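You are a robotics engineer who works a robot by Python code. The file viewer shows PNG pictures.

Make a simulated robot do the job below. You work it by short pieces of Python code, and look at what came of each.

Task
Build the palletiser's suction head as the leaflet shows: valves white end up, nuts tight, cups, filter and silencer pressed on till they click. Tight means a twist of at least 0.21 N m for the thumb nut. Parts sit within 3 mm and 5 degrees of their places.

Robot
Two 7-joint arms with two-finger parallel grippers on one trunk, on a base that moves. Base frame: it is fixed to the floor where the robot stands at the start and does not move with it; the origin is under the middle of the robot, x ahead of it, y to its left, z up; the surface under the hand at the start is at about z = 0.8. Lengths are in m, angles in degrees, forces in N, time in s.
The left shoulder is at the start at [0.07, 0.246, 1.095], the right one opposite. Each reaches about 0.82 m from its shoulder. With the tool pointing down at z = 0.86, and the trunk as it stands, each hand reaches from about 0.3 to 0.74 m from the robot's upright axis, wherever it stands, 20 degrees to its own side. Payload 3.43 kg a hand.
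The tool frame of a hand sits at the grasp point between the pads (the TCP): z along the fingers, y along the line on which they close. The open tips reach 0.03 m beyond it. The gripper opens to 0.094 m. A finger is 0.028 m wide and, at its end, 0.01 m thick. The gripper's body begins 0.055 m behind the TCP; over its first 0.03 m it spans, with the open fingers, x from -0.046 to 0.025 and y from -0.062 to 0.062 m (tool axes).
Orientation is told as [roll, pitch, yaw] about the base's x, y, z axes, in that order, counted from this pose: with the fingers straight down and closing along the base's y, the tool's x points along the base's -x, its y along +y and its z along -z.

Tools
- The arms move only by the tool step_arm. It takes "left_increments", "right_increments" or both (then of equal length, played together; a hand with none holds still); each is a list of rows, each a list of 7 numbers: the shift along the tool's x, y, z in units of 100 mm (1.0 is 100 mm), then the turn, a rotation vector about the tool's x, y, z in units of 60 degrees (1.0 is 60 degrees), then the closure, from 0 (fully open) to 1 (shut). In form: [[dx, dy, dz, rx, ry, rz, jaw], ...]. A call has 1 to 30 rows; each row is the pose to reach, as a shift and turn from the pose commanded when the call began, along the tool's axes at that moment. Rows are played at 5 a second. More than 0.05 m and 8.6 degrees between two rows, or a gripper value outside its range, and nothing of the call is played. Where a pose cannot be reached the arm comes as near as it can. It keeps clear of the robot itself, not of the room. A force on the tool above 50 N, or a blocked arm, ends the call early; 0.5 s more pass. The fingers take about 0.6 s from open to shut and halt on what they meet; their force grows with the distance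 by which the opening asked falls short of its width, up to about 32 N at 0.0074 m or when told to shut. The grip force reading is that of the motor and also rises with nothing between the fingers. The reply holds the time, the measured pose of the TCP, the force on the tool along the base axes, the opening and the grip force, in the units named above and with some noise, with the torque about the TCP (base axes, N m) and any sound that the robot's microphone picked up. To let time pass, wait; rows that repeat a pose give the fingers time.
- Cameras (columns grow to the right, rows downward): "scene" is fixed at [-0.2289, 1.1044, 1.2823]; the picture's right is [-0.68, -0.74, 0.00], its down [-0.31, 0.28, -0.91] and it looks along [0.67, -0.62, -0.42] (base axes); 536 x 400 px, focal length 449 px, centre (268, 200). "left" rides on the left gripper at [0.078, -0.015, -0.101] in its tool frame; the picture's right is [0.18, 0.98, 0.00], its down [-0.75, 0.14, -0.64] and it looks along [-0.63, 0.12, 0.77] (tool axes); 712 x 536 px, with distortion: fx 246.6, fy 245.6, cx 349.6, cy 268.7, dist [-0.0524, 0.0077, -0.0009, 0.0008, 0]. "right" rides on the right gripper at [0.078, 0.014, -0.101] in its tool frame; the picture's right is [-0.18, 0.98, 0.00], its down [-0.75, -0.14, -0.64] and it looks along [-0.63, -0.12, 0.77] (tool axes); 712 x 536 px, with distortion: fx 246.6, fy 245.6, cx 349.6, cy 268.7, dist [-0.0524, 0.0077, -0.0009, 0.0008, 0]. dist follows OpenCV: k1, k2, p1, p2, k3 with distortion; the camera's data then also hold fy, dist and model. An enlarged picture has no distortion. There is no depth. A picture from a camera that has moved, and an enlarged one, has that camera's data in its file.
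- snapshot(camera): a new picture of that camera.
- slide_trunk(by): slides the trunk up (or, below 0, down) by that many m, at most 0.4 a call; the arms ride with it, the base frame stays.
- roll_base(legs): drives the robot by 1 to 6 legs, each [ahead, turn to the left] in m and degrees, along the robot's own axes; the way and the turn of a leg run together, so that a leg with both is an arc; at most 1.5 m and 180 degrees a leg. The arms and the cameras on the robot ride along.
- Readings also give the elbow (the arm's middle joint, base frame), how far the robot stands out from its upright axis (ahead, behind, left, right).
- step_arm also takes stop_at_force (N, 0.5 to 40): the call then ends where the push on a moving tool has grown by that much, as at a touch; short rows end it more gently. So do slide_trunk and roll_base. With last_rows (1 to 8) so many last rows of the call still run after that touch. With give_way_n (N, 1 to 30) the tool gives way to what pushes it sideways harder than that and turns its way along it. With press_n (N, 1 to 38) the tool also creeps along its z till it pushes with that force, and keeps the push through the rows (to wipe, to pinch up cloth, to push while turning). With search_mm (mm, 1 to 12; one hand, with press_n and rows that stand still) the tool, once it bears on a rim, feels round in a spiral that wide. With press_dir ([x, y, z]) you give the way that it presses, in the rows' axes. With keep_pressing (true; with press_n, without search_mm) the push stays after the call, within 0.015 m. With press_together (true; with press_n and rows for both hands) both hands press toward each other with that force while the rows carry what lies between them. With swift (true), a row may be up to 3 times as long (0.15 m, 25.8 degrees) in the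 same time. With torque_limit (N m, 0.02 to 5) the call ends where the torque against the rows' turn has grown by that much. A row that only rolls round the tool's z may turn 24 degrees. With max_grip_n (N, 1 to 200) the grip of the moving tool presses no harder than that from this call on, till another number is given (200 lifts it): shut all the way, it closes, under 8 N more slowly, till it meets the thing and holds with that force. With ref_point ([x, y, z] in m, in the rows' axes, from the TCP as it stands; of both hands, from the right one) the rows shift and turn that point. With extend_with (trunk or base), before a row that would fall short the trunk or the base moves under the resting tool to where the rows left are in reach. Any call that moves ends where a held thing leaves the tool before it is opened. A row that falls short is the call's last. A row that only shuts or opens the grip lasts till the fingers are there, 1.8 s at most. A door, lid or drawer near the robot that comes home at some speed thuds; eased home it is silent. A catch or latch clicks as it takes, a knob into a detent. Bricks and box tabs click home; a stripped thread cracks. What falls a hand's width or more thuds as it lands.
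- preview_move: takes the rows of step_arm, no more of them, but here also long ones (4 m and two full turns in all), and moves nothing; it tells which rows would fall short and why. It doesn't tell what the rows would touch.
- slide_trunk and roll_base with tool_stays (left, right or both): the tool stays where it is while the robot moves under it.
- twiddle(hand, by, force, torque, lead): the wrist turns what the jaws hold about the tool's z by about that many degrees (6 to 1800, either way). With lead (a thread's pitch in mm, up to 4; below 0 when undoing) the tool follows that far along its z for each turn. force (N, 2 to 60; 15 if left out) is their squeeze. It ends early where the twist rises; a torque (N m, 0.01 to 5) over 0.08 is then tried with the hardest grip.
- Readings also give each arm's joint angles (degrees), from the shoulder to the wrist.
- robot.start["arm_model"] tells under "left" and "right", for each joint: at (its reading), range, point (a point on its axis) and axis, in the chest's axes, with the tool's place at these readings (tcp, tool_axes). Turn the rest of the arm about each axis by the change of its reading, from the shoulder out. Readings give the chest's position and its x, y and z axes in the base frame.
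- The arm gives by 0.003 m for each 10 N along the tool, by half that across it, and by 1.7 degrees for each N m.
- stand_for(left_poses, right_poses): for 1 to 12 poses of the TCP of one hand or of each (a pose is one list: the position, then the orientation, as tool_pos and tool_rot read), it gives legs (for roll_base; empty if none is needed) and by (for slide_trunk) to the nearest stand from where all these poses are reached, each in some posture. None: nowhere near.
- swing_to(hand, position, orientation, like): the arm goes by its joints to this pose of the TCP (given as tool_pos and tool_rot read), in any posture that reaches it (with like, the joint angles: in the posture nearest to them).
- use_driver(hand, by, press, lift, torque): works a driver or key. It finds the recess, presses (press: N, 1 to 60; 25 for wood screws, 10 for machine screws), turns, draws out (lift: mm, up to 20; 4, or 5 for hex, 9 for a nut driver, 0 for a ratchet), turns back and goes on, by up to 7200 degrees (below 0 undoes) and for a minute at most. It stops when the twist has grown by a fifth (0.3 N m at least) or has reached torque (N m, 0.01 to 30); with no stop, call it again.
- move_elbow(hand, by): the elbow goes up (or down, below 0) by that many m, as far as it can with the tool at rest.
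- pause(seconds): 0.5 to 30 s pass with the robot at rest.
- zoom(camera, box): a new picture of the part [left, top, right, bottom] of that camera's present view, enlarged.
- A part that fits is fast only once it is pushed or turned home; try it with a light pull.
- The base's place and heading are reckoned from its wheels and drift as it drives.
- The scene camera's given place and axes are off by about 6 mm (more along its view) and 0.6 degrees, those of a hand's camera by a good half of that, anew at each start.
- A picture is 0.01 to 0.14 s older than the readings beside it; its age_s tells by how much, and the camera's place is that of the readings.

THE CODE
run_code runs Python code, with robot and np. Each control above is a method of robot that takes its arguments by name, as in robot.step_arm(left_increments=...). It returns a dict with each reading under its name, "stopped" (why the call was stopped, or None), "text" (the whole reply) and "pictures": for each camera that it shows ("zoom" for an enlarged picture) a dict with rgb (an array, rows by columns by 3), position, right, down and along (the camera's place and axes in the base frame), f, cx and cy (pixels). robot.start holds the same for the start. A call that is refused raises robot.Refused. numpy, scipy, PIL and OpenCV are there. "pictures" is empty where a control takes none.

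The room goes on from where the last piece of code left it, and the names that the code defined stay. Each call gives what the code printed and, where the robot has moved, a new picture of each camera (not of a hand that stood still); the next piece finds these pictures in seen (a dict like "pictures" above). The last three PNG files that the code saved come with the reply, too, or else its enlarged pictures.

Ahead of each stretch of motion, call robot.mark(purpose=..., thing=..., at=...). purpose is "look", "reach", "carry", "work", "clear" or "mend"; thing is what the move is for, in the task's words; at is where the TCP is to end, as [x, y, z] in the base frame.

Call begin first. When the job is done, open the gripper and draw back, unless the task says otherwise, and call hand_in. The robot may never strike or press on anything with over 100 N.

Request:
begin()

```text
The code runs in /workdir/runs/start0.
clock: 0.0
left_tool_pos: [0.3898, 0.4439, 1.1867]
left_tool_rot: [-0.1, -0.1, 0.1]
left_ft_force: [-0.4, 0.4, 0.8]
left_ft_torque: [0.02, 0.02, 0.03]
left_opening: 0.094
left_gripper_force: 0.0
left_joint angles: [169.6, -10.1, -43.9, 94.1, 46.9, -103.2, -11.9]
left_elbow: [0.1413, 0.2169, 1.3748]
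right_tool_pos: [0.355, 0.0477, 1.1035]
right_tool_rot: [0.0, 0.1, 0.0]
right_ft_force: [0.5, -0.3, 0.0]
right_ft_torque: [0.01, 0.0, 0.0]
right_opening: 0.0942
right_gripper_force: 0.1
right_joint angles: [124.6, 13.0, 90.3, 98.0, 87.1, 113.9, -131.5]
right_elbow: [0.3068, -0.2837, 1.2593]
trunk travel left (down, up): [-0.675, 0.165]
robot x, y, heading: [-0.003, -0.0005, -0.1]
stands out: [0.441, 0.272, 0.506, 0.334]
chest position: [0.0001, 0.0004, 1.094]
chest axes: [[1.0, 0.0, -0.0001], [0.0, 1.0, -0.0001], [0.0001, 0.0001, 1.0]]
at 0 s; pictures: scene, right, left
```

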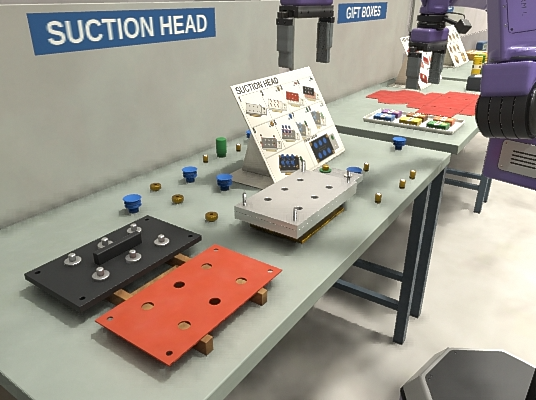

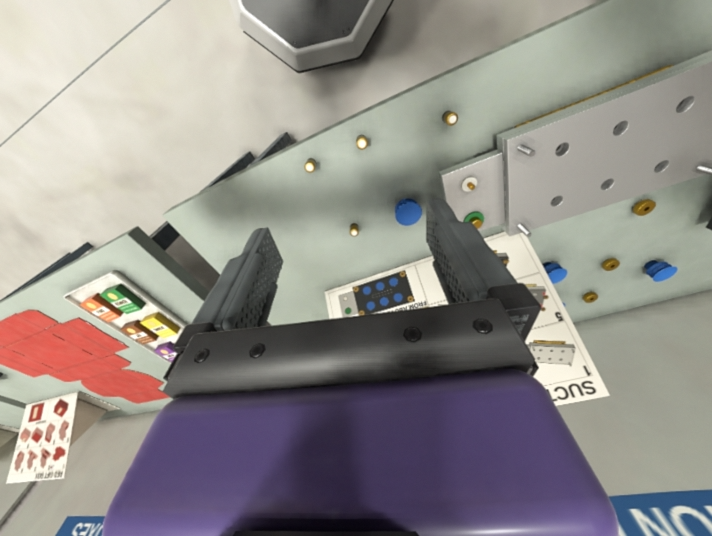

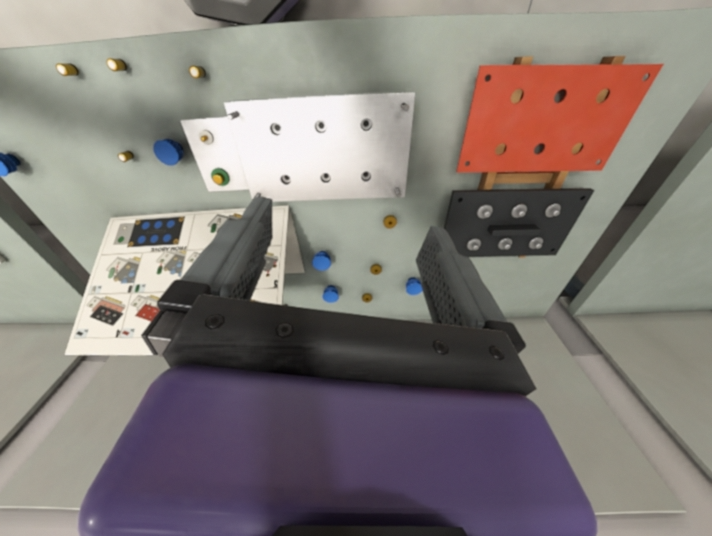

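```python
from PIL import Image
import os
print(robot.start.keys())
print({k:(v if k!='rgb' else v.shape) for k,v in robot.start['pictures']['left'].items()})
print(robot.start['arm_model'])
def save(p,name):
    Image.fromarray(p['rgb']).save(name)
z=robot.zoom(camera='scene',box=[225,60,355,190]); save(z['pictures']['zoom'],'a.png'); print({k:(v if k!='rgb' else v.shape) for k,v in z['pictures']['zoom'].items()})
z=robot.zoom(camera='left',box=[60,190,310,370]); save(z['pictures']['zoom'],'b.png')
z=robot.zoom(camera='scene',box=[100,110,430,260]); save(z['pictures']['zoom'],'c.png')
```

```text
dict_keys(['stopped', 'text', 'clock', 'left_tool_pos', 'left_tool_rot', 'left_ft_force', 'left_ft_torque', 'left_opening', 'left_gripper_force', 'left_joint angles', 'left_elbow', 'right_tool_pos', 'right_tool_rot', 'right_ft_force', 'right_ft_torque', 'right_opening', 'right_gripper_force', 'right_joint angles', 'right_elbow', 'trunk travel left (down, up)', 'robot x, y, heading', 'stands out', 'chest position', 'chest axes', 'pictures', 'arm_model'])
{'position': array([0.3125, 0.4309, 1.2904]), 'right': array([-1.841e-01,  9.830e-01, -9.000e-04]), 'down': array([0.7538, 0.1418, 0.6416]), 'along': array([ 0.6307,  0.1174, -0.7671]), 'f': 246.6, 'cx': 349.6, 'cy': 268.7, 'fy': 245.6, 'dist': array([-0.0524,  0.0077, -0.0009,  0.0008,  0.    ]), 'model': 'radial', 'age_s': 0.039, 'rgb': (536, 712, 3)}
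{'left': {'at': [169.6, -10.14, -43.94, 94.09, 46.9, -103.18, -11.86], 'range': [[-66.0, 170.0], [-23.0, 147.0], [-147.0, 147.0], [2.0, 144.0], [-164.0, 164.0], [-164.0, 164.0], [-172.0, 172.0]], 'point': [[0.0699, 0.1769, 0.0001], [0.0699, 0.2462, 0.0001], [0.0853, 0.2309, 0.0842], [0.143, 0.2154, 0.2802], [0.2264, 0.2859, 0.3003], [0.3892, 0.4437, 0.2824], [0.3893, 0.4437, 0.2274]], 'axis': [[0.0, -1.0, -0.0001], [-0.9836, 0.0, 0.1804], [-0.1776, 0.1762, -0.9682], [-0.6596, 0.7088, 0.25], [-0.7158, -0.6939, 0.0788], [0.1772, -0.8467, 0.5016], [-0.0019, 0.0013, 1.0]], 'slides': [False, False, False, False, False, False, False], 'tcp': [0.3895, 0.4435, 0.0924], 'tool_axes': [[-1.0, -0.0003, -0.0019], [-0.0003, 1.0, -0.0013], [0.0019, -0.0013, -1.0]]}, 'right': {'at': [124.6, 13.01, 90.3, 97.98, 87.08, 113.88, -131.51], 'range': [[-66.0, 170.0], [-23.0, 147.0], [-147.0, 147.0], [2.0, 144.0], [-164.0, 164.0], [-164.0, 164.0], [-172.0, 172.0]], 'point': [[0.0699, -0.1772, 0.0001], [0.0699, -0.2464, 0.0], [0.1395, -0.266, 0.0481], [0.3075, -0.2827, 0.1642], [0.3392, -0.1787, 0.1868], [0.355, 0.0478, 0.1991], [0.3549, 0.0479, 0.1441]], 'axis': [[0.0, -1.0, -0.0001], [0.5679, 0.0001, -0.8231], [0.802, -0.2253, 0.5533], [-0.5688, -0.0052, 0.8224], [0.0693, 0.9961, 0.0542], [-0.6489, 0.5744, -0.499], [-0.0011, 0.0009, -1.0]], 'slides': [False, False, False, False, False, False, False], 'tcp': [0.3548, 0.048, 0.0091], 'tool_axes': [[-1.0, 0.0001, 0.001], [0.0001, 1.0, 0.0009], [-0.0011, 0.0009, -1.0]]}}
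{'position': array([-0.2289,  1.1044,  1.2823]), 'right': array([-0.6777, -0.7354,  0.    ]), 'down': array([-0.3065,  0.2825, -0.909 ]), 'along': array([ 0.6684, -0.616 , -0.4168]), 'f': 1382.3, 'cx': 200.3, 'cy': 430.8, 'age_s': 0.079, 'rgb': (400, 536, 3)}
at 0 s; pictures: a.png, b.png, c.png
```

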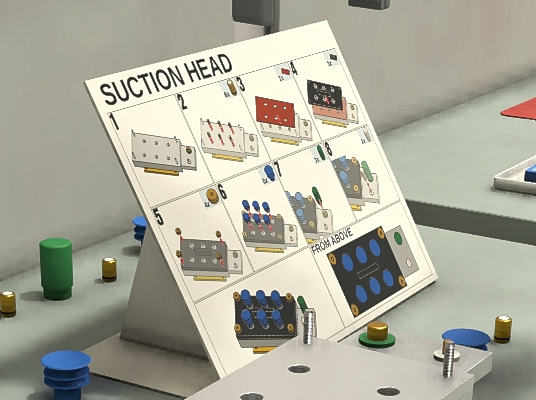

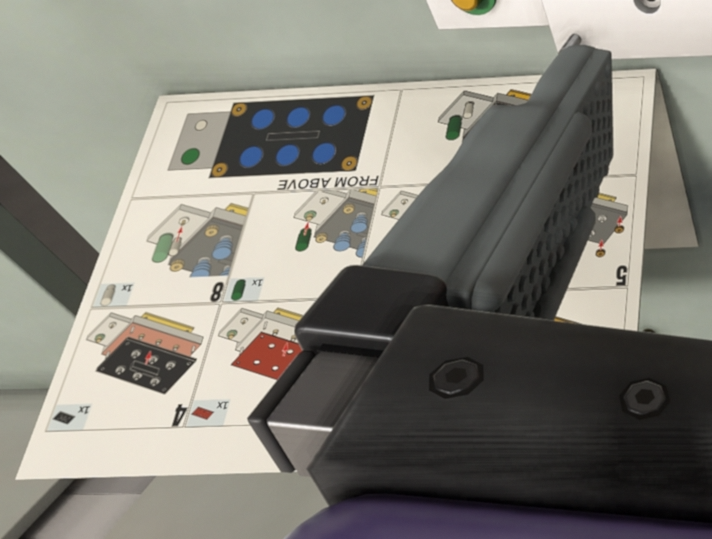

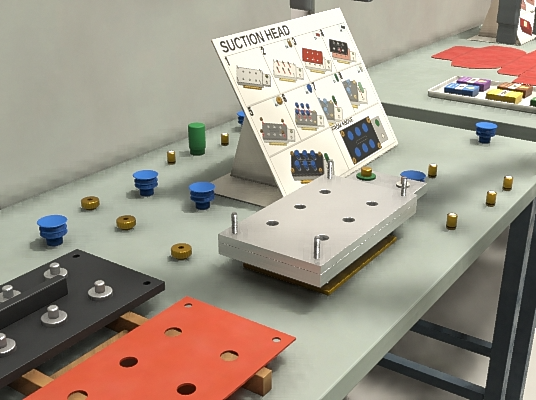

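```python
def zm(cam,box,name=None,scale=1):
    z=robot.zoom(camera=cam,box=box)['pictures']['zoom']
    if name:
        im=Image.fromarray(z['rgb'])
        if scale!=1: im=im.resize((int(im.width*scale),int(im.height*scale)),Image.LANCZOS)
        im.save(name)
    return z
zm('scene',[238,72,328,139],'a.png',2)
zm('scene',[255,105,345,172],'b.png',2)
zm('scene',[160,120,270,200],'c.png',2)
```

```text
at 0 s; pictures: a.png, b.png, c.png
```

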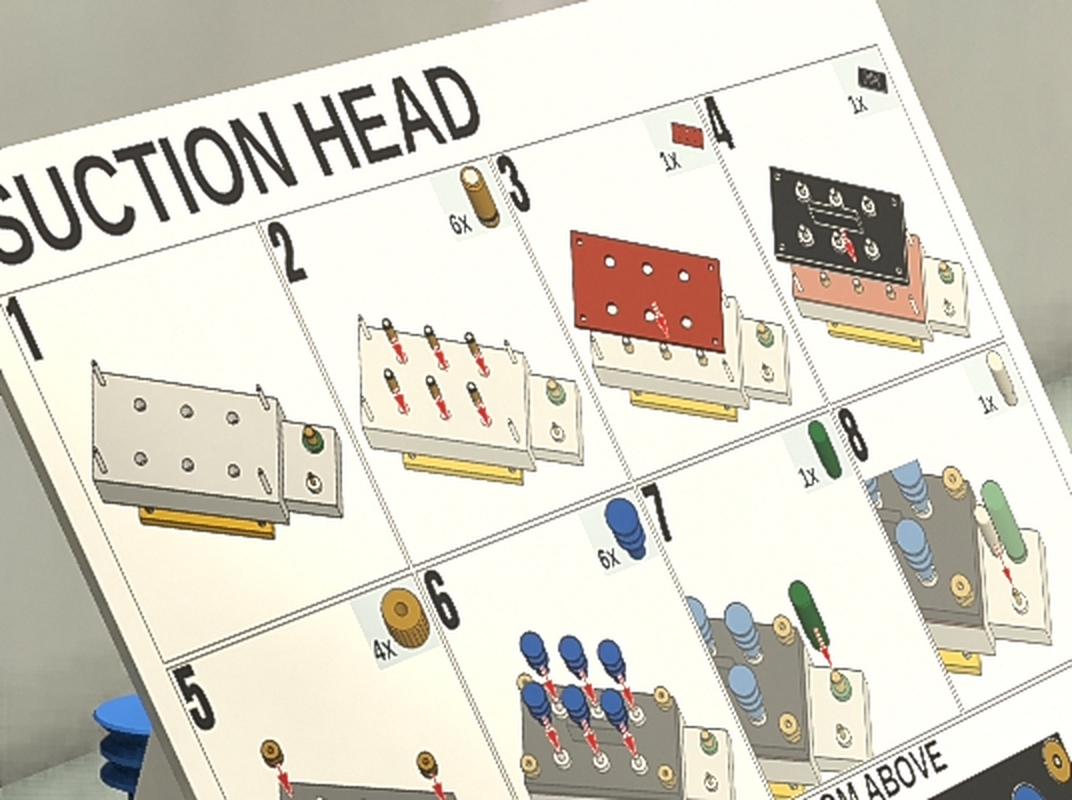

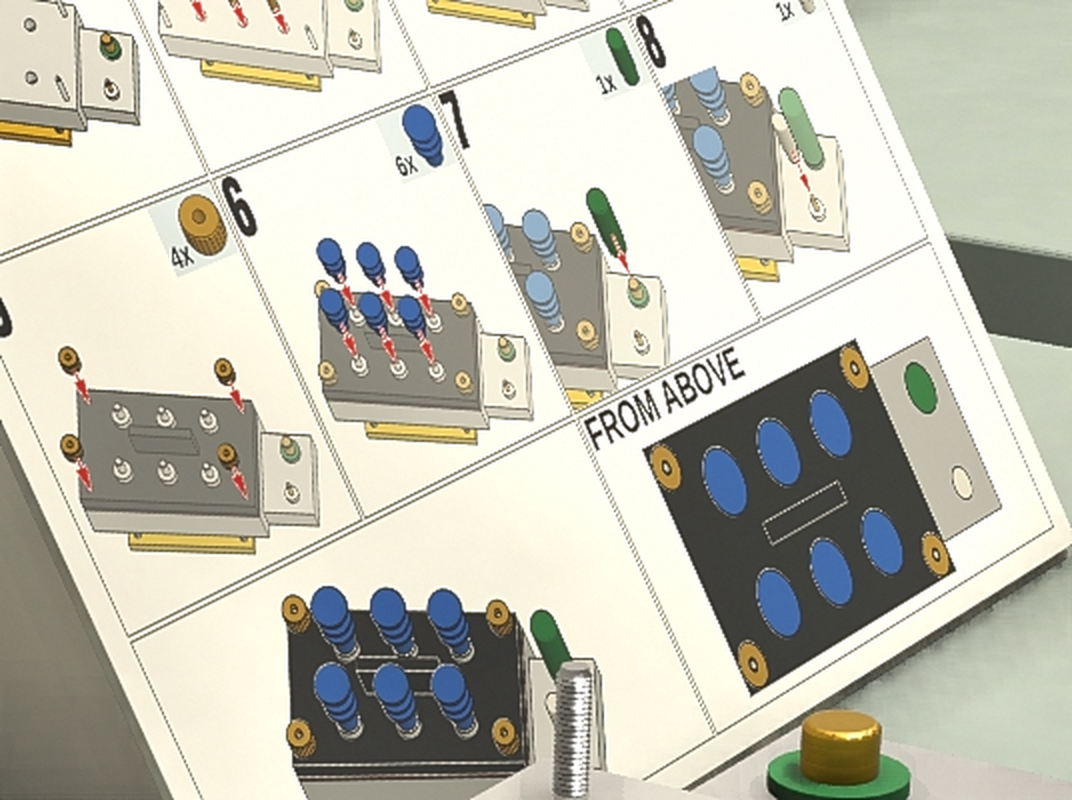

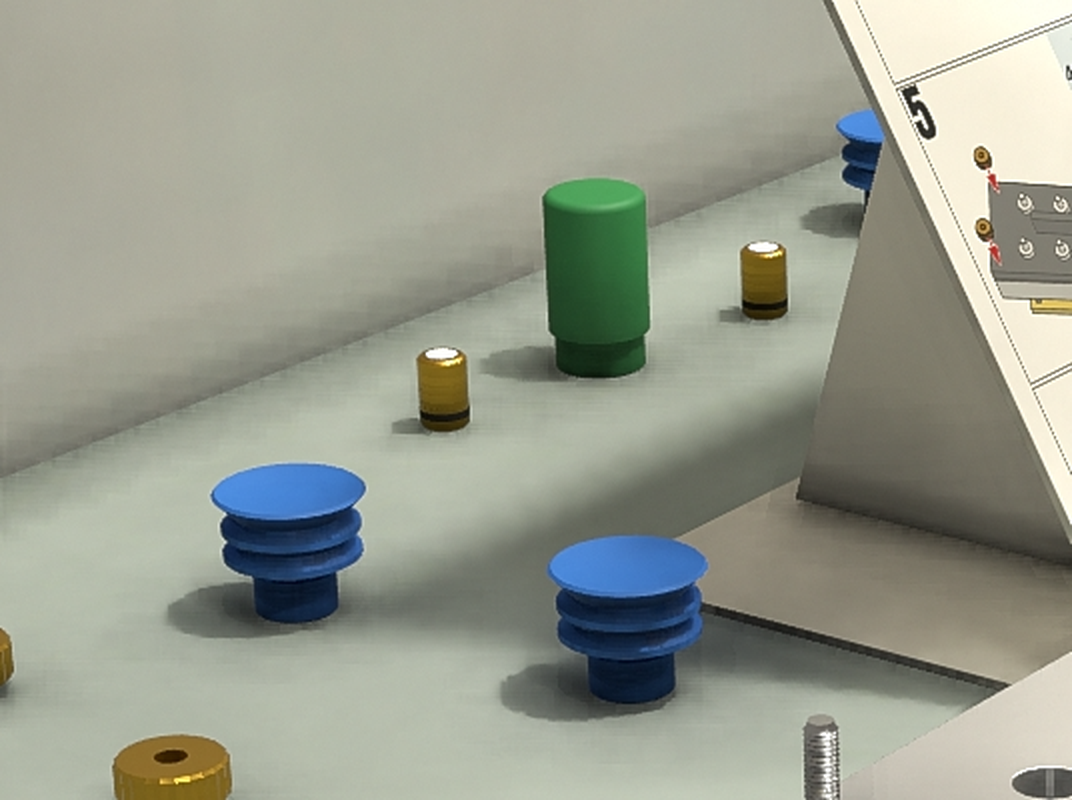

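```python
zm('scene',[310,120,450,225],'a.png',2)
zm('scene',[220,150,370,262],'b.png',2)
zm('scene',[10,170,290,380],'c.png',2)
```

```text
at 0 s; pictures: a.png, b.png, c.png
```

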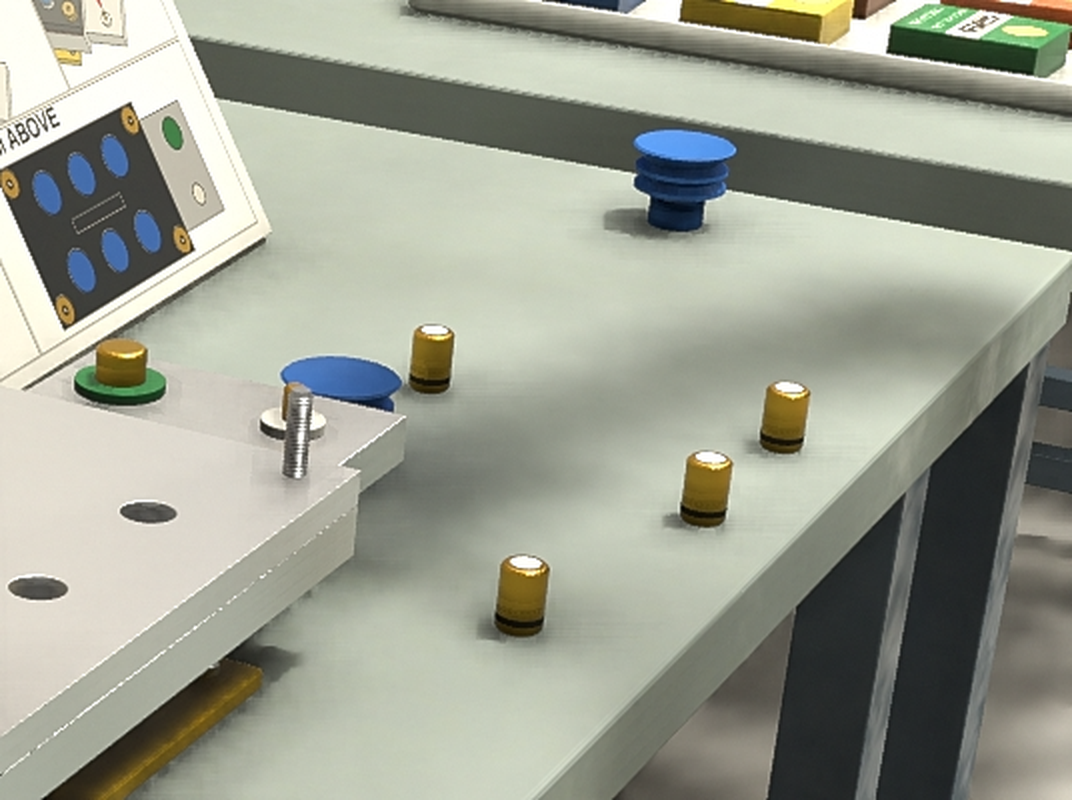

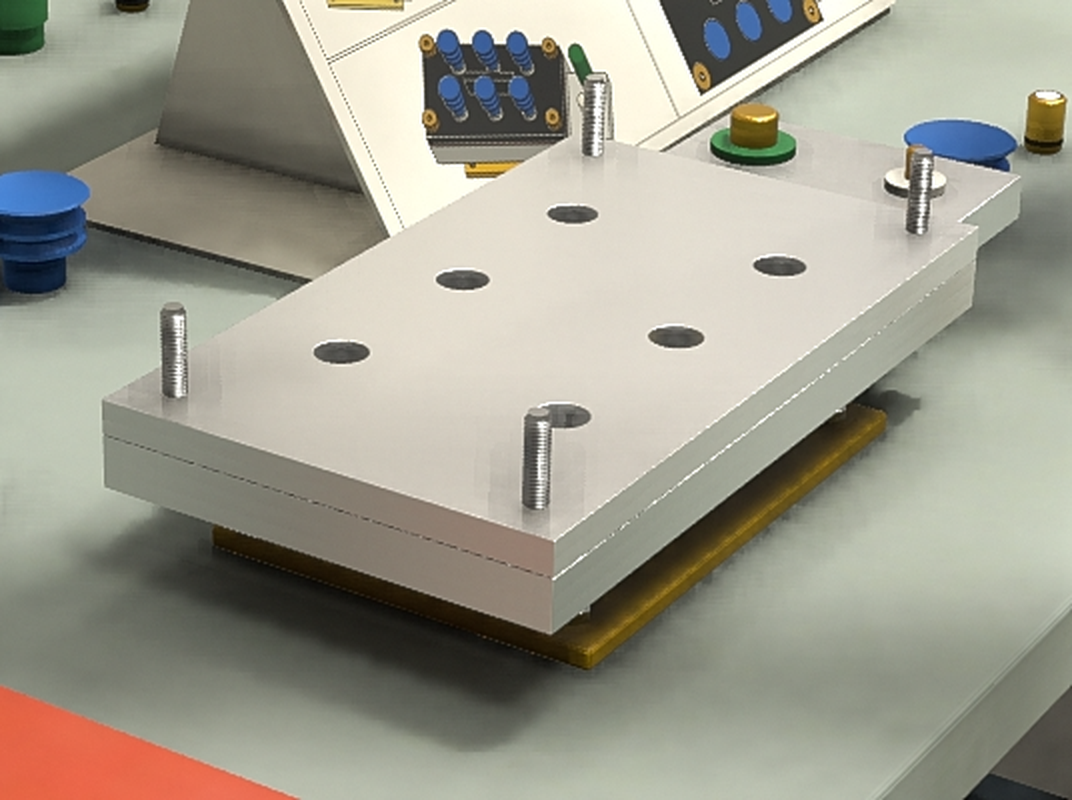

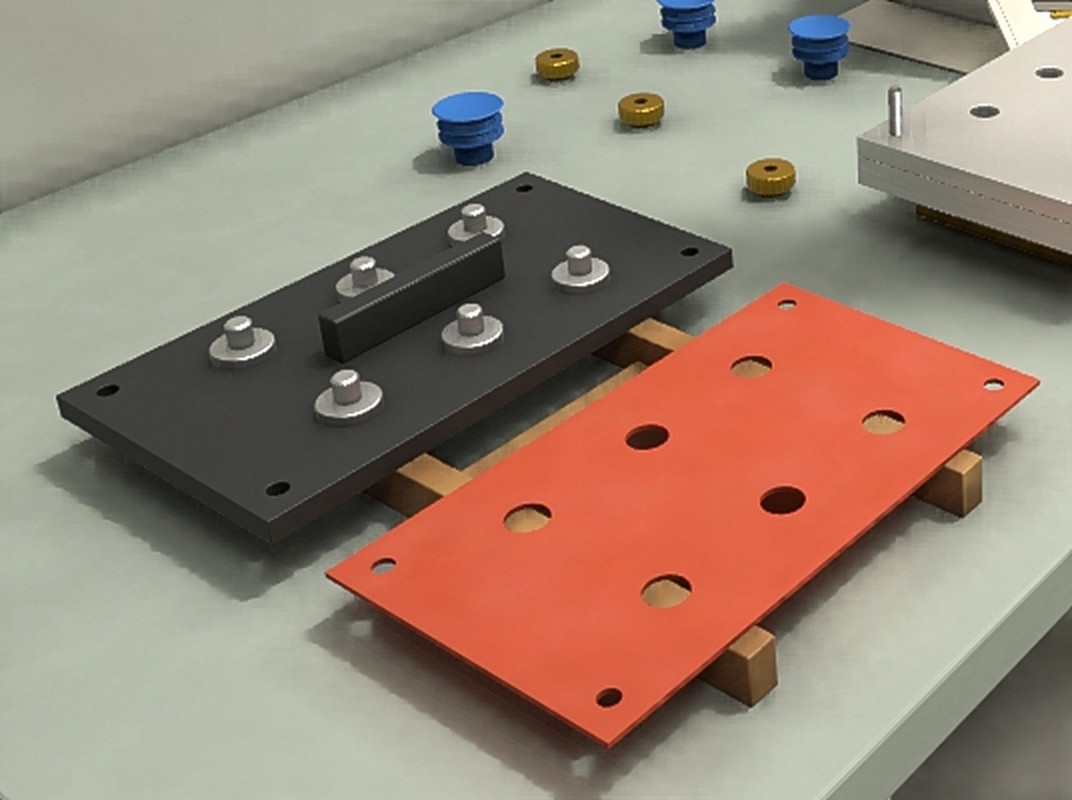

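```python
zm('left',[170,70,430,265],'a.png',1.5)
zm('left',[420,40,680,265],'b.png',1.5)
zm('right',[280,80,540,275],'c.png',1.5)
```

```text
at 0 s; pictures: a.png, b.png, c.png
```

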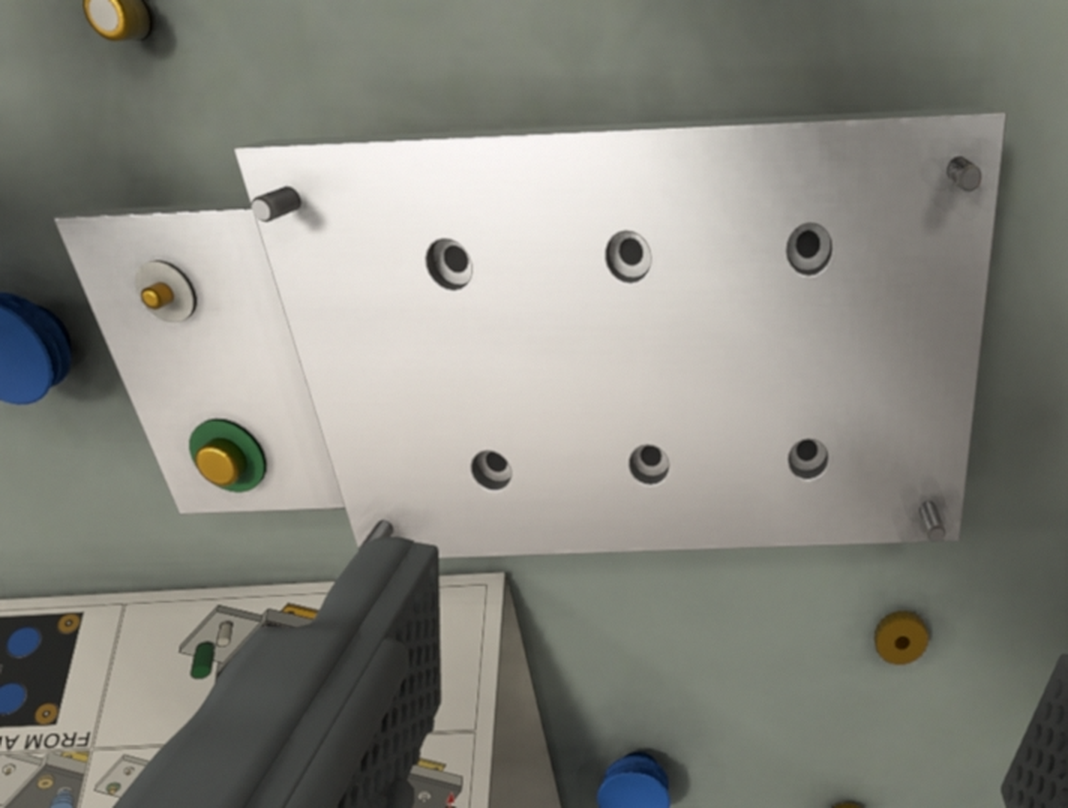

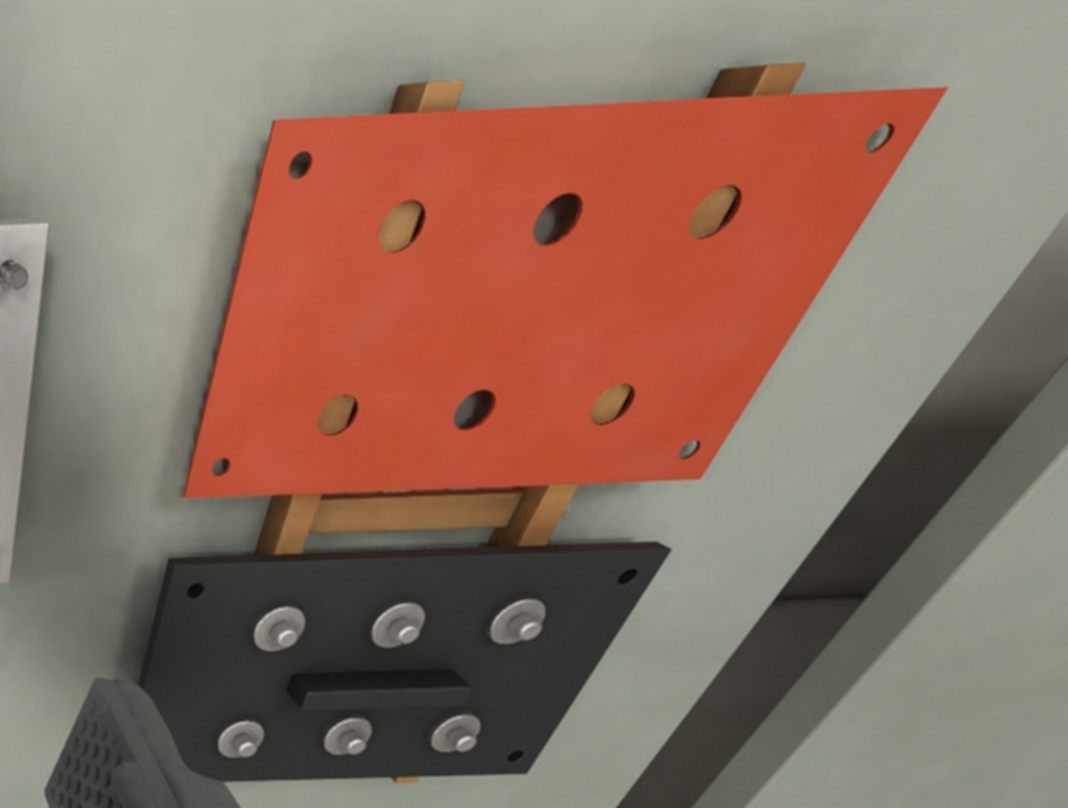

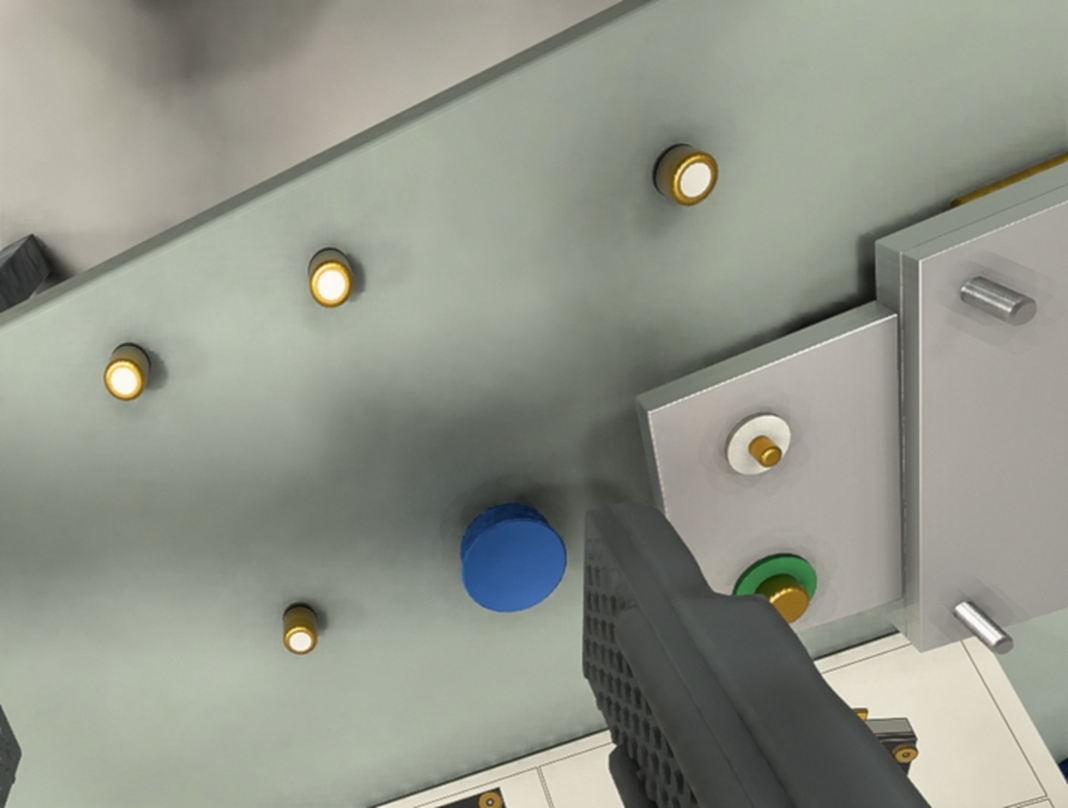

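```python
import cv2
from scipy.spatial.transform import Rotation as Rot
from scipy.optimize import least_squares
np.set_printoptions(precision=4,suppress=True,linewidth=160)
def camR(p): return np.array([p['right'],p['down'],p['along']],float)  # rows
def ray(p,u,v):
    fy=p.get('fy',p['f']) or p['f']
    if p.get('dist') is not None:
        K=np.array([[p['f'],0,p['cx']],[0,fy,p['cy']],[0,0,1.]])
        x,y=cv2.undistortPointsIter(np.array([[[u,v]]],float),K,np.array(p['dist'],float),None,None,(3,50,1e-9))[0,0]
    else: x,y=(u-p['cx'])/p['f'],(v-p['cy'])/fy
    d=camR(p).T@np.array([x,y,1.]); return np.array(p['position'],float),d/np.linalg.norm(d)
def proj(p,X):
    X=np.atleast_2d(np.array(X,float)); c=(X-p['position'])@camR(p).T
    x=c[:,0]/c[:,2]; y=c[:,1]/c[:,2]; fy=p.get('fy',p['f']) or p['f']
    if p.get('dist') is not None:
        k1,k2,p1,p2,k3=p['dist']; r2=x*x+y*y; g=1+k1*r2+k2*r2**2+k3*r2**3
        x,y=x*g+2*p1*x*y+p2*(r2+2*x*x),y*g+p1*(r2+2*y*y)+2*p2*x*y
    return np.stack([p['f']*x+p['cx'],fy*y+p['cy']],1).squeeze()
def onz(p,u,v,z):
    o,d=ray(p,u,v); return o+d*(z-o[2])/d[2]
def tri(*obs):
    A=np.zeros((3,3));b=np.zeros(3);R=[]
    for p,u,v in obs:
        o,d=ray(p,u,v);M=np.eye(3)-np.outer(d,d);A+=M;b+=M@o;R.append((o,M))
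    X=np.linalg.solve(A,b); return X,[round(1000*np.linalg.norm(M@(X-o)),1) for o,M in R]
S0,L0,R0=[robot.start['pictures'][k] for k in('scene','left','right')]
pts={'v1':((377.5,195),(198,71),(451,117)),'v2':((402.5,181),(115,64),(362,142)),'v3':((413,170.5),(64,69),(310,166)),'v4':((366.5,163.5),(123,157),(354,231)),
'hole_n_r':((329,187),(276,128),(562,149)),'hole_n_m':((314.5,197),(321,126),(620,128)),'hole_n_l':((298.5,208),(366,124),(685,103)),
'hole_f_r':((300,180),(286,179),(557,201)),'hole_f_m':((284.5,189),(325,177),(607,184)),'hole_f_l':((267.7,199),(366,176),(661,166)),
'nut1':((211,214.5),(390,222),(644,208)),'nut2':((177.5,197.5),(376,269),(610,265)),'nut3':((155.5,185.5),(367,297),(590,297)),
'cupA':((132,198),(414,287),(664,272)),'cupD':((354.5,170),(166,151),(408,212)),'green_nip':((326,166),(218,180),(477,223))}
for k,(s,l,r) in pts.items():
    print(k,*tri((S0,*s),(L0,*l),(R0,*r)),tri((L0,*l),(R0,*r))[0])
```

```text
v1 [0.3531 0.1928 0.8141] [np.float64(4.1), np.float64(5.1), np.float64(2.5)] [0.3553 0.1938 0.805 ]
v2 [0.3626 0.0647 0.8151] [np.float64(4.9), np.float64(4.6), np.float64(2.1)] [0.3655 0.0642 0.8076]
v3 [ 0.381  -0.0181  0.8187] [np.float64(5.2), np.float64(5.3), np.float64(1.8)] [ 0.3846 -0.021   0.8087]
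v4 [0.5085 0.0278 0.818 ] [np.float64(4.1), np.float64(4.8), np.float64(1.1)] [0.5137 0.0261 0.8098]
hole_n_r [0.4048 0.327  0.8609] [np.float64(4.2), np.float64(3.9), np.float64(2.9)] [0.4077 0.3297 0.8563]
hole_n_m [0.3897 0.3959 0.8609] [np.float64(4.3), np.float64(4.1), np.float64(2.9)] [0.3925 0.3993 0.8559]
hole_n_l [0.3738 0.4642 0.861 ] [np.float64(3.7), np.float64(3.6), np.float64(2.1)] [0.3761 0.468  0.8564]
hole_f_r [0.4836 0.345  0.8611] [np.float64(4.2), np.float64(4.1), np.float64(2.8)] [0.4874 0.3478 0.8565]
hole_f_m [0.4682 0.4128 0.8611] [np.float64(3.1), np.float64(3.3), np.float64(2.4)] [0.4711 0.4157 0.8571]
hole_f_l [0.4529 0.4817 0.8614] [np.float64(3.5), np.float64(4.0), np.float64(2.6)] [0.4565 0.4863 0.8557]
nut1 [0.5601 0.5626 0.809 ] [np.float64(2.3), np.float64(4.5), np.float64(3.3)] [0.566  0.5698 0.7994]
nut2 [0.6993 0.5665 0.8076] [np.float64(2.3), np.float64(5.0), np.float64(3.7)] [0.7084 0.5742 0.7972]
nut3 [0.8049 0.5681 0.8075] [np.float64(2.8), np.float64(4.6), np.float64(3.8)] [0.816  0.5756 0.7965]
cupA [0.7235 0.675  0.83  ] [np.float64(2.8), np.float64(3.4), np.float64(3.4)] [0.7307 0.6826 0.821 ]
cupD [0.4805 0.1235 0.8303] [np.float64(3.4), np.float64(3.7), np.float64(1.5)] [0.484  0.1237 0.8249]
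green_nip [0.5025 0.2258 0.8628] [np.float64(5.1), np.float64(5.2), np.float64(0.9)] [0.5074 0.2277 0.8574]
at 0 s; pictures: none, as the robot has not moved
```

```python
from PIL import ImageDraw
def ortho(p,z,x0,x1,y0,y1,res=0.001,grid=0.1):
    xs=np.arange(x1,x0,-res); ys=np.arange(y1,y0,-res)
    Xg,Yg=np.meshgrid(xs,ys,indexing='ij'); P=np.stack([Xg.ravel(),Yg.ravel(),np.full(Xg.size,z)],1)
    uv=proj(p,P).astype(np.float32); c=(P-p['position'])@camR(p).T
    uv[(c[:,2]<0.01)|(np.hypot(c[:,0],c[:,1])/np.maximum(c[:,2],1e-6)>2.3)]=-10
    im=cv2.remap(p['rgb'],uv[:,0].reshape(Xg.shape),uv[:,1].reshape(Xg.shape),cv2.INTER_CUBIC)
    im=Image.fromarray(im); d=ImageDraw.Draw(im)
    if grid:
        for x in np.arange(np.ceil(x0/grid)*grid,x1,grid):
            r=(x1-x)/res; d.line([(0,r),(im.width,r)],fill=(255,255,0),width=1); d.text((2,r),f'x{x:.2f}',fill=(255,0,0))
        for y in np.arange(np.ceil(y0/grid)*grid,y1,grid):
            c_=(y1-y)/res; d.line([(c_,0),(c_,im.height)],fill=(255,255,0),width=1); d.text((c_,2),f'y{y:.2f}',fill=(255,0,0))
    return im
ortho(L0,0.80,0.0,1.2,-0.4,1.2,0.0015).save('a.png')
ortho(S0,0.80,0.0,1.2,-0.4,1.2,0.0015).save('b.png')
ortho(R0,0.80,0.0,1.2,-0.4,1.2,0.0015).save('c.png')
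for k,uv in {'v5':(205.5,162.5),'v6':(238.3,151.5),'filter':(221.6,157),'cupB':(190.3,182),'cupC':(224.8,190.3),'cupE':(249.5,141),'cupF':(398.3,149),'cupA':(134,212.5)}.items(): print(k,onz(S0,*uv,0.797))
```

```text
v5 [0.8931 0.3396 0.797 ]
v6 [0.9076 0.1939 0.797 ]
filter [0.9008 0.2699 0.797 ]
cupB [0.789  0.4663 0.797 ]
cupC [0.6755 0.4307 0.797 ]
cupE [0.9729 0.0882 0.797 ]
cupF [ 0.5551 -0.2284  0.797 ]
cupA [0.7173 0.6776 0.797 ]
at 0 s; pictures: a.png, b.png, c.png
```

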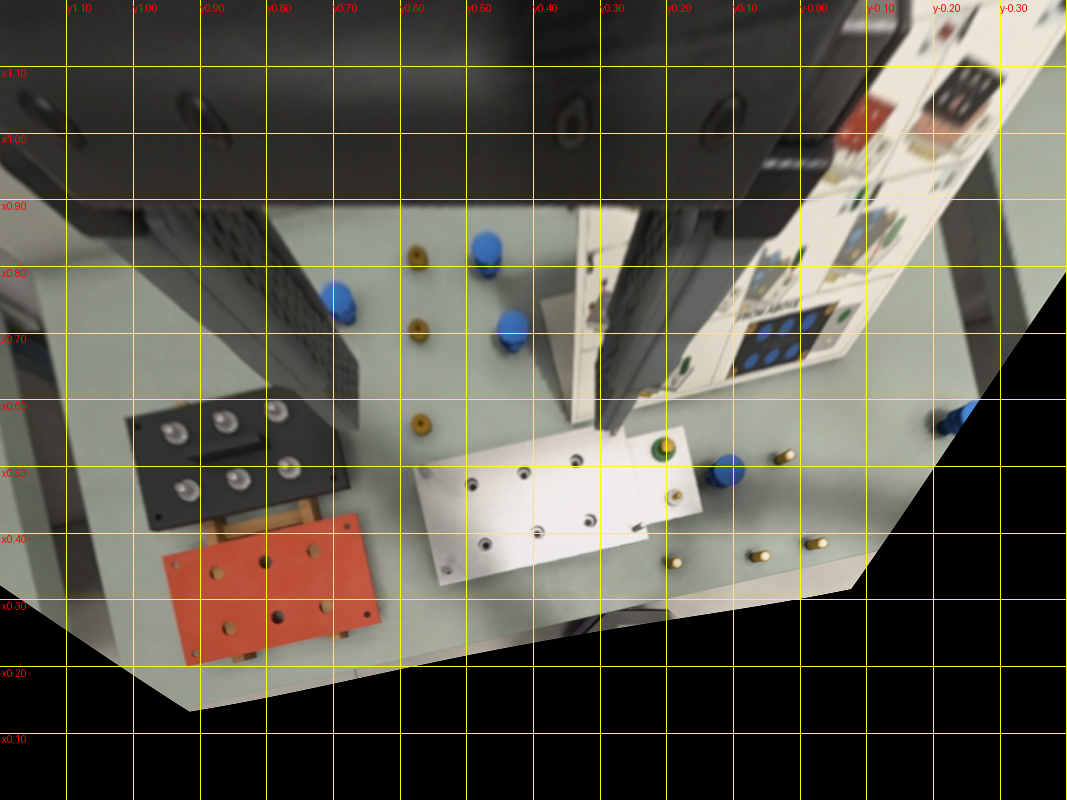

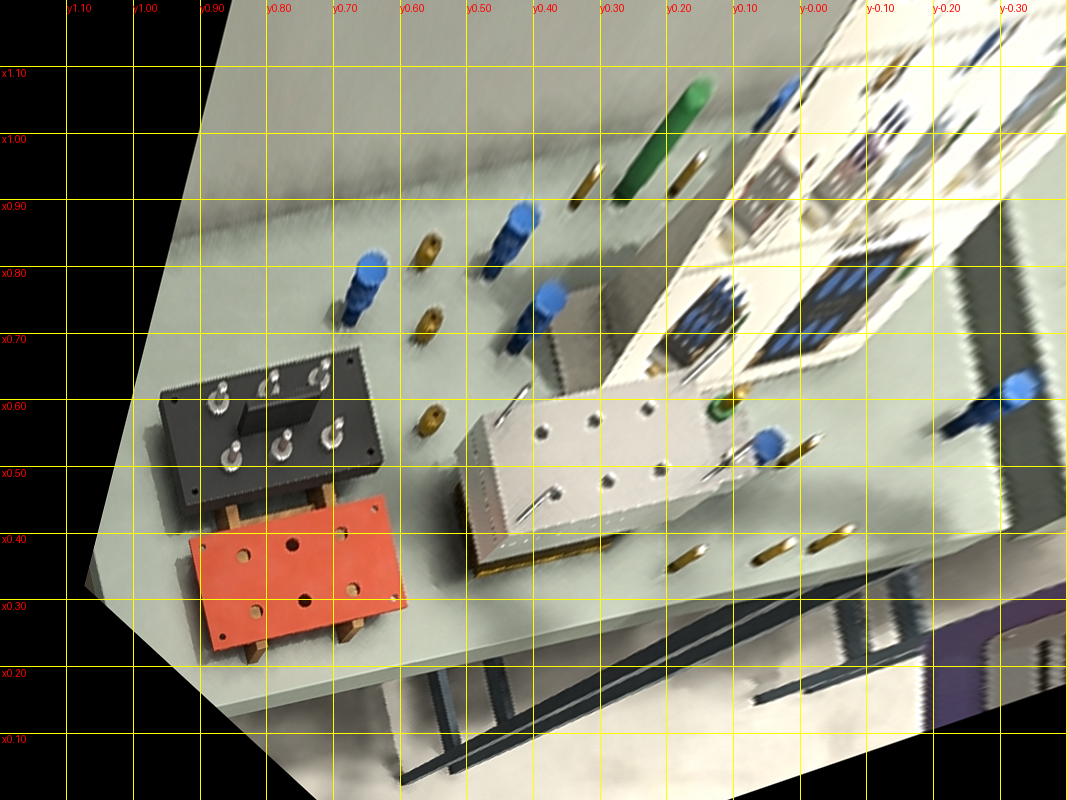

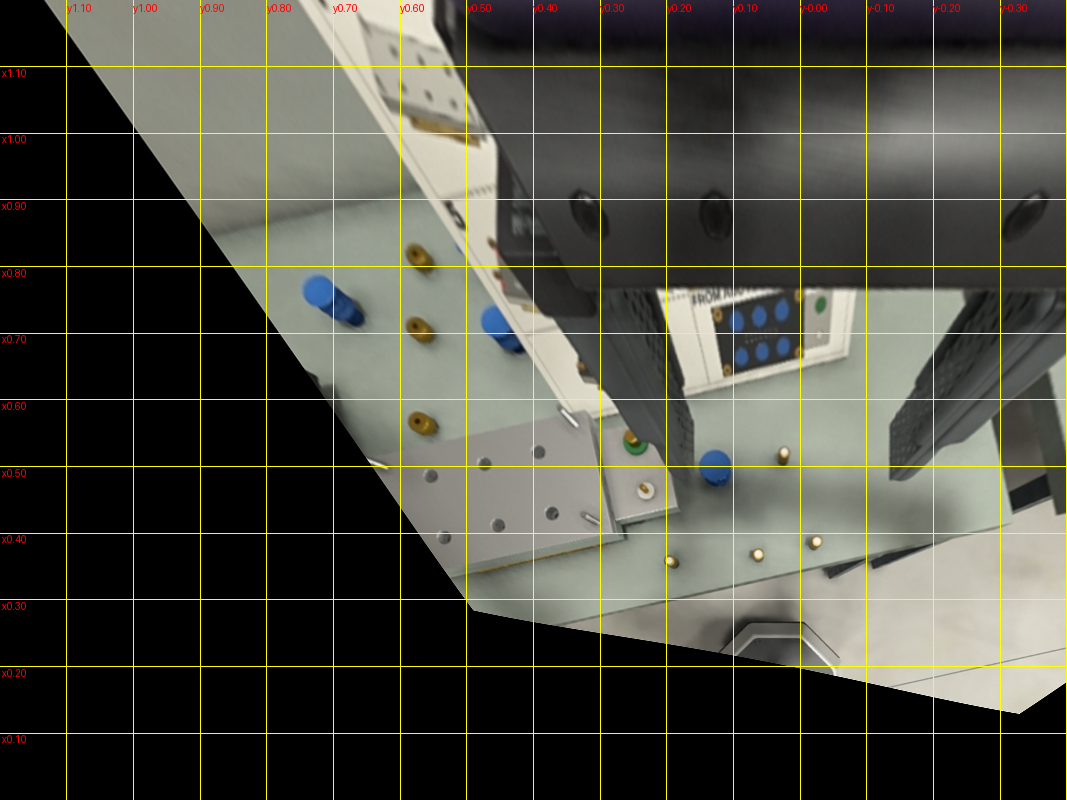

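```python
zm('scene',[336,0,536,200],'a.png',2)
zm('scene',[300,200,536,400],'b.png',2)
zm('right',[150,0,450,200],'c.png',1.3)
th=np.radians(12.8); U=np.array([np.cos(th),np.sin(th),0]); W=np.array([-np.sin(th),np.cos(th),0])
def uw(X): X=np.array(X); return np.array([X@U,X@W,X[2]])
for k,obs in {'leaf_top_right':[(S0,308,66.5),(L0,65,354)],'leaf_top_left':[(S0,230.5,86),(R0,609,396)],'leaf_bot_right':[(S0,345,151),(L0,111,217),(R0,326,291)],'base_c1':[(S0,401,388),(R0,298,71)],'base_c2':[(S0,450,349),(R0,242,31)]}.items():
    X,e=tri(*obs); print(k,X,uw(X),e)
```

```text
leaf_top_right [ 0.7917 -0.0111  1.0689] [ 0.7695 -0.1863  1.0689] [np.float64(1.3), np.float64(1.3)]
leaf_top_left [0.709  0.3725 1.0642] [0.7739 0.2061 1.0642] [np.float64(0.6), np.float64(0.6)]
leaf_bot_right [ 0.6632 -0.066   0.8007] [ 0.6321 -0.2113  0.8007] [np.float64(4.1), np.float64(3.1), np.float64(2.0)]
base_c1 [ 0.2882 -0.1112 -0.0341] [ 0.2564 -0.1723 -0.0341] [np.float64(54.7), np.float64(54.7)]
base_c2 [ 0.1721 -0.2026  0.1872] [ 0.1229 -0.2357  0.1872] [np.float64(65.6), np.float64(65.6)]
at 0 s; pictures: a.png, b.png, c.png
```

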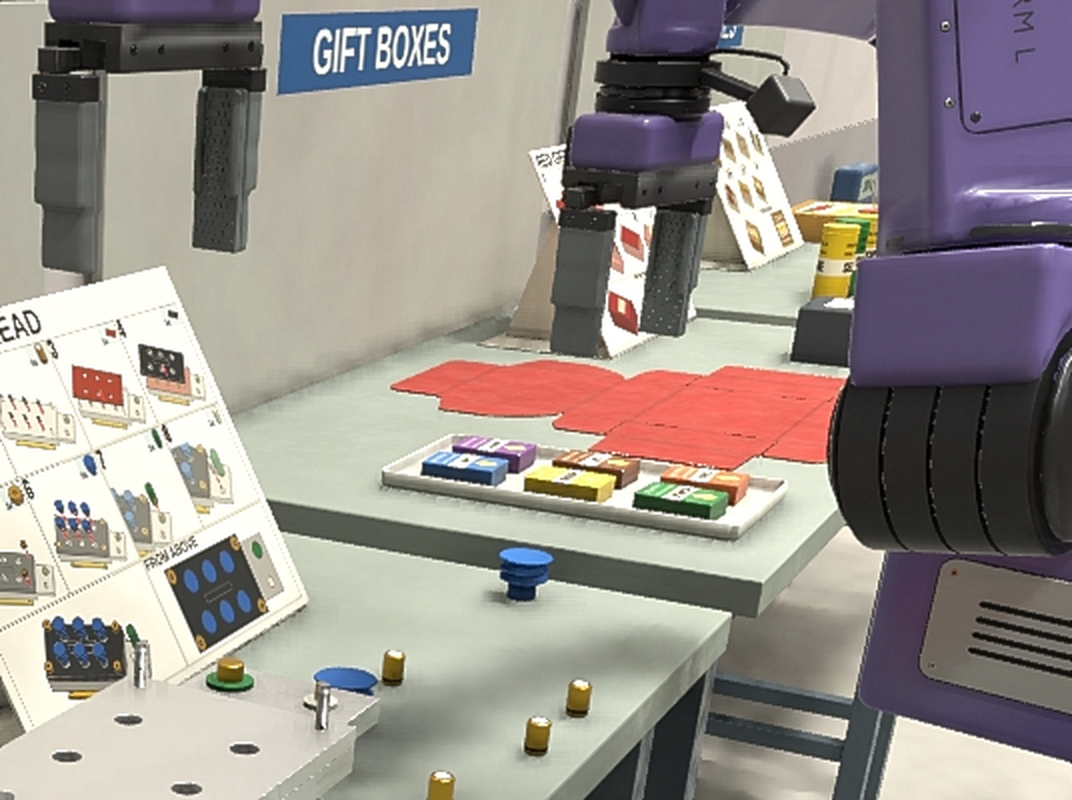

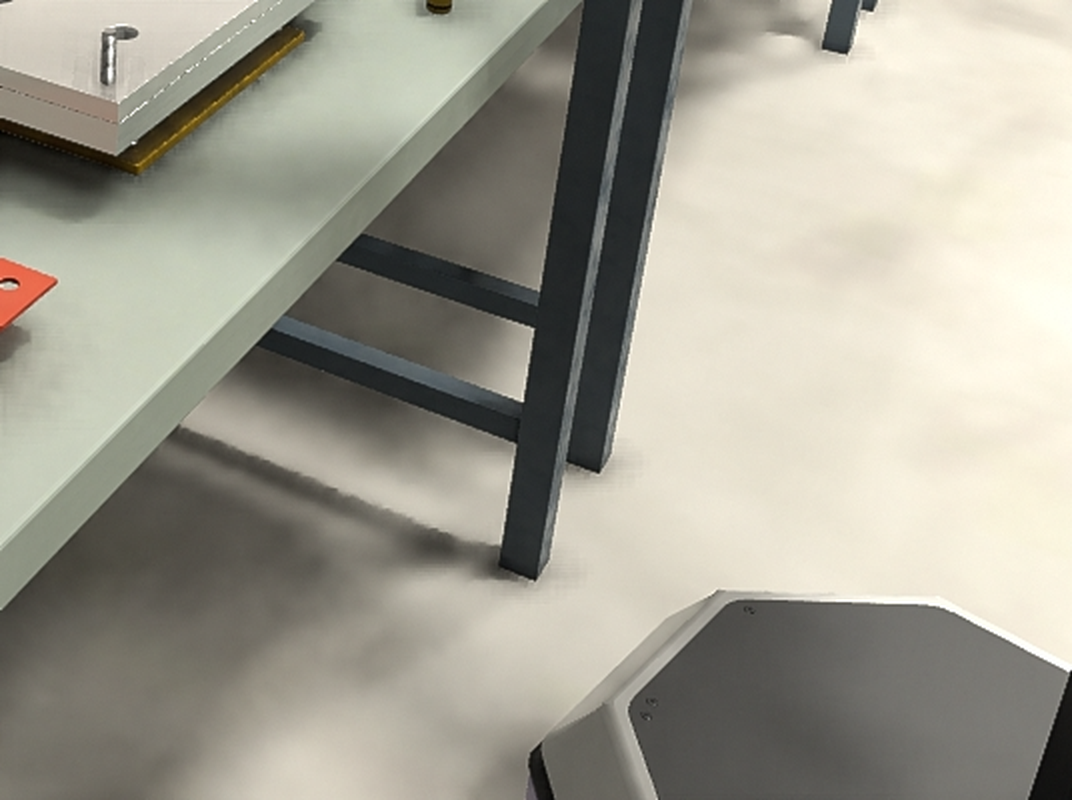

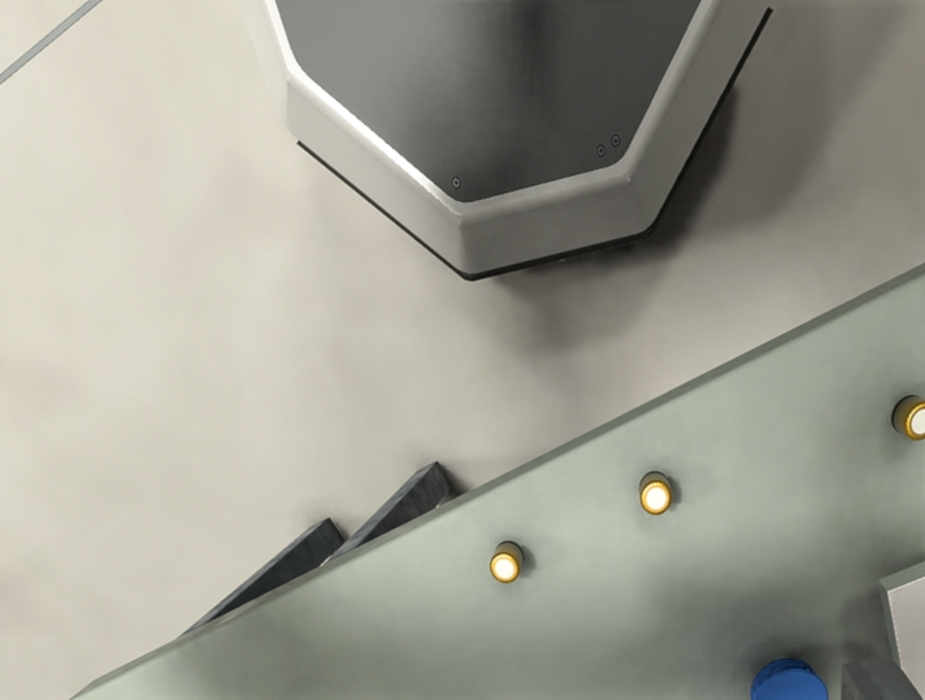

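```python
z=zm('scene',[336,0,536,200]); print(z['f'],z['cx'],z['cy'])
for uv in [(860/2,700/2),(885/2,555/2),(1072/2,765/2)]:
    o,d=ray(z,*uv)
    print([ (o+d*(y-o[1])/d[1]).round(3) for y in (0.05,0.1,0.15)])
zb=zm('scene',[300,200,536,400]); zc=zm('right',[150,0,450,200])
for a,b in [((749/2,610/2),(456/1.3,182/1.3)),((646/2,717/2),(615/1.3,141/1.3)),((537/2,579/2),(437/1.3,462/1.3))]:
    X,e=tri((zb,*a),(zc,*b)); print(X,uw(X),e)
o,d=ray(zb,1050/2,760/2); print([ (o+d*(y-o[1])/d[1]).round(3) for y in (0.0,0.05,0.1,0.15)])
def P(u,w,z): return u*U+w*W+np.array([0,0,z])
for name,pp in {'v5':[0.895,0.338,0.825],'cupE':[0.975,0.085,0.83]}.items():
    r=robot.stand_for(left_poses=[pp+[0,0,12.8]]); print(name,r['text'])
    r=robot.stand_for(right_poses=[pp+[0,0,12.8]]); print(name,r['text'])
```

```text
898.5 0.0 400.0
[array([0.158, 0.05 , 0.89 ]), array([0.14 , 0.1  , 0.908]), array([0.121, 0.15 , 0.927])]
[array([0.161, 0.05 , 0.979]), array([0.143, 0.1  , 0.993]), array([0.124, 0.15 , 1.007])]
[array([0.04 , 0.05 , 0.885]), array([0.027, 0.1  , 0.904]), array([0.014, 0.15 , 0.923])]
[ 0.1787 -0.0855  0.2372] [ 0.1553 -0.123   0.2372] [np.float64(1.8), np.float64(1.8)]
[0.1792 0.0744 0.2353] [0.1913 0.0329 0.2353] [np.float64(2.1), np.float64(2.1)]
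[ 0.4426 -0.2538 -0.0127] [ 0.3753 -0.3456 -0.0127] [np.float64(1.7), np.float64(1.7)]
[array([-0.059,  0.   ,  0.327]), array([-0.066,  0.05 ,  0.37 ]), array([-0.074,  0.1  ,  0.413]), array([-0.082,  0.15 ,  0.457])]
v5 legs: [[0.0, 14.0], [0.3092, 0.0], [0.0, -29.0]]
by: 0.0
v5 legs: [[0.0, 33.7], [0.2704, 0.0], [0.0, 26.3]]
by: 0.0
cupE legs: [[0.225, 0.0], [0.0, -60.0]]
by: 0.0
cupE legs: [[0.0, 26.6], [0.3354, 0.0], [0.0, 3.4]]
by: 0.0
at 0 s; pictures: scene, 017_zoom.png, 018_zoom.png, 019_zoom.png
```

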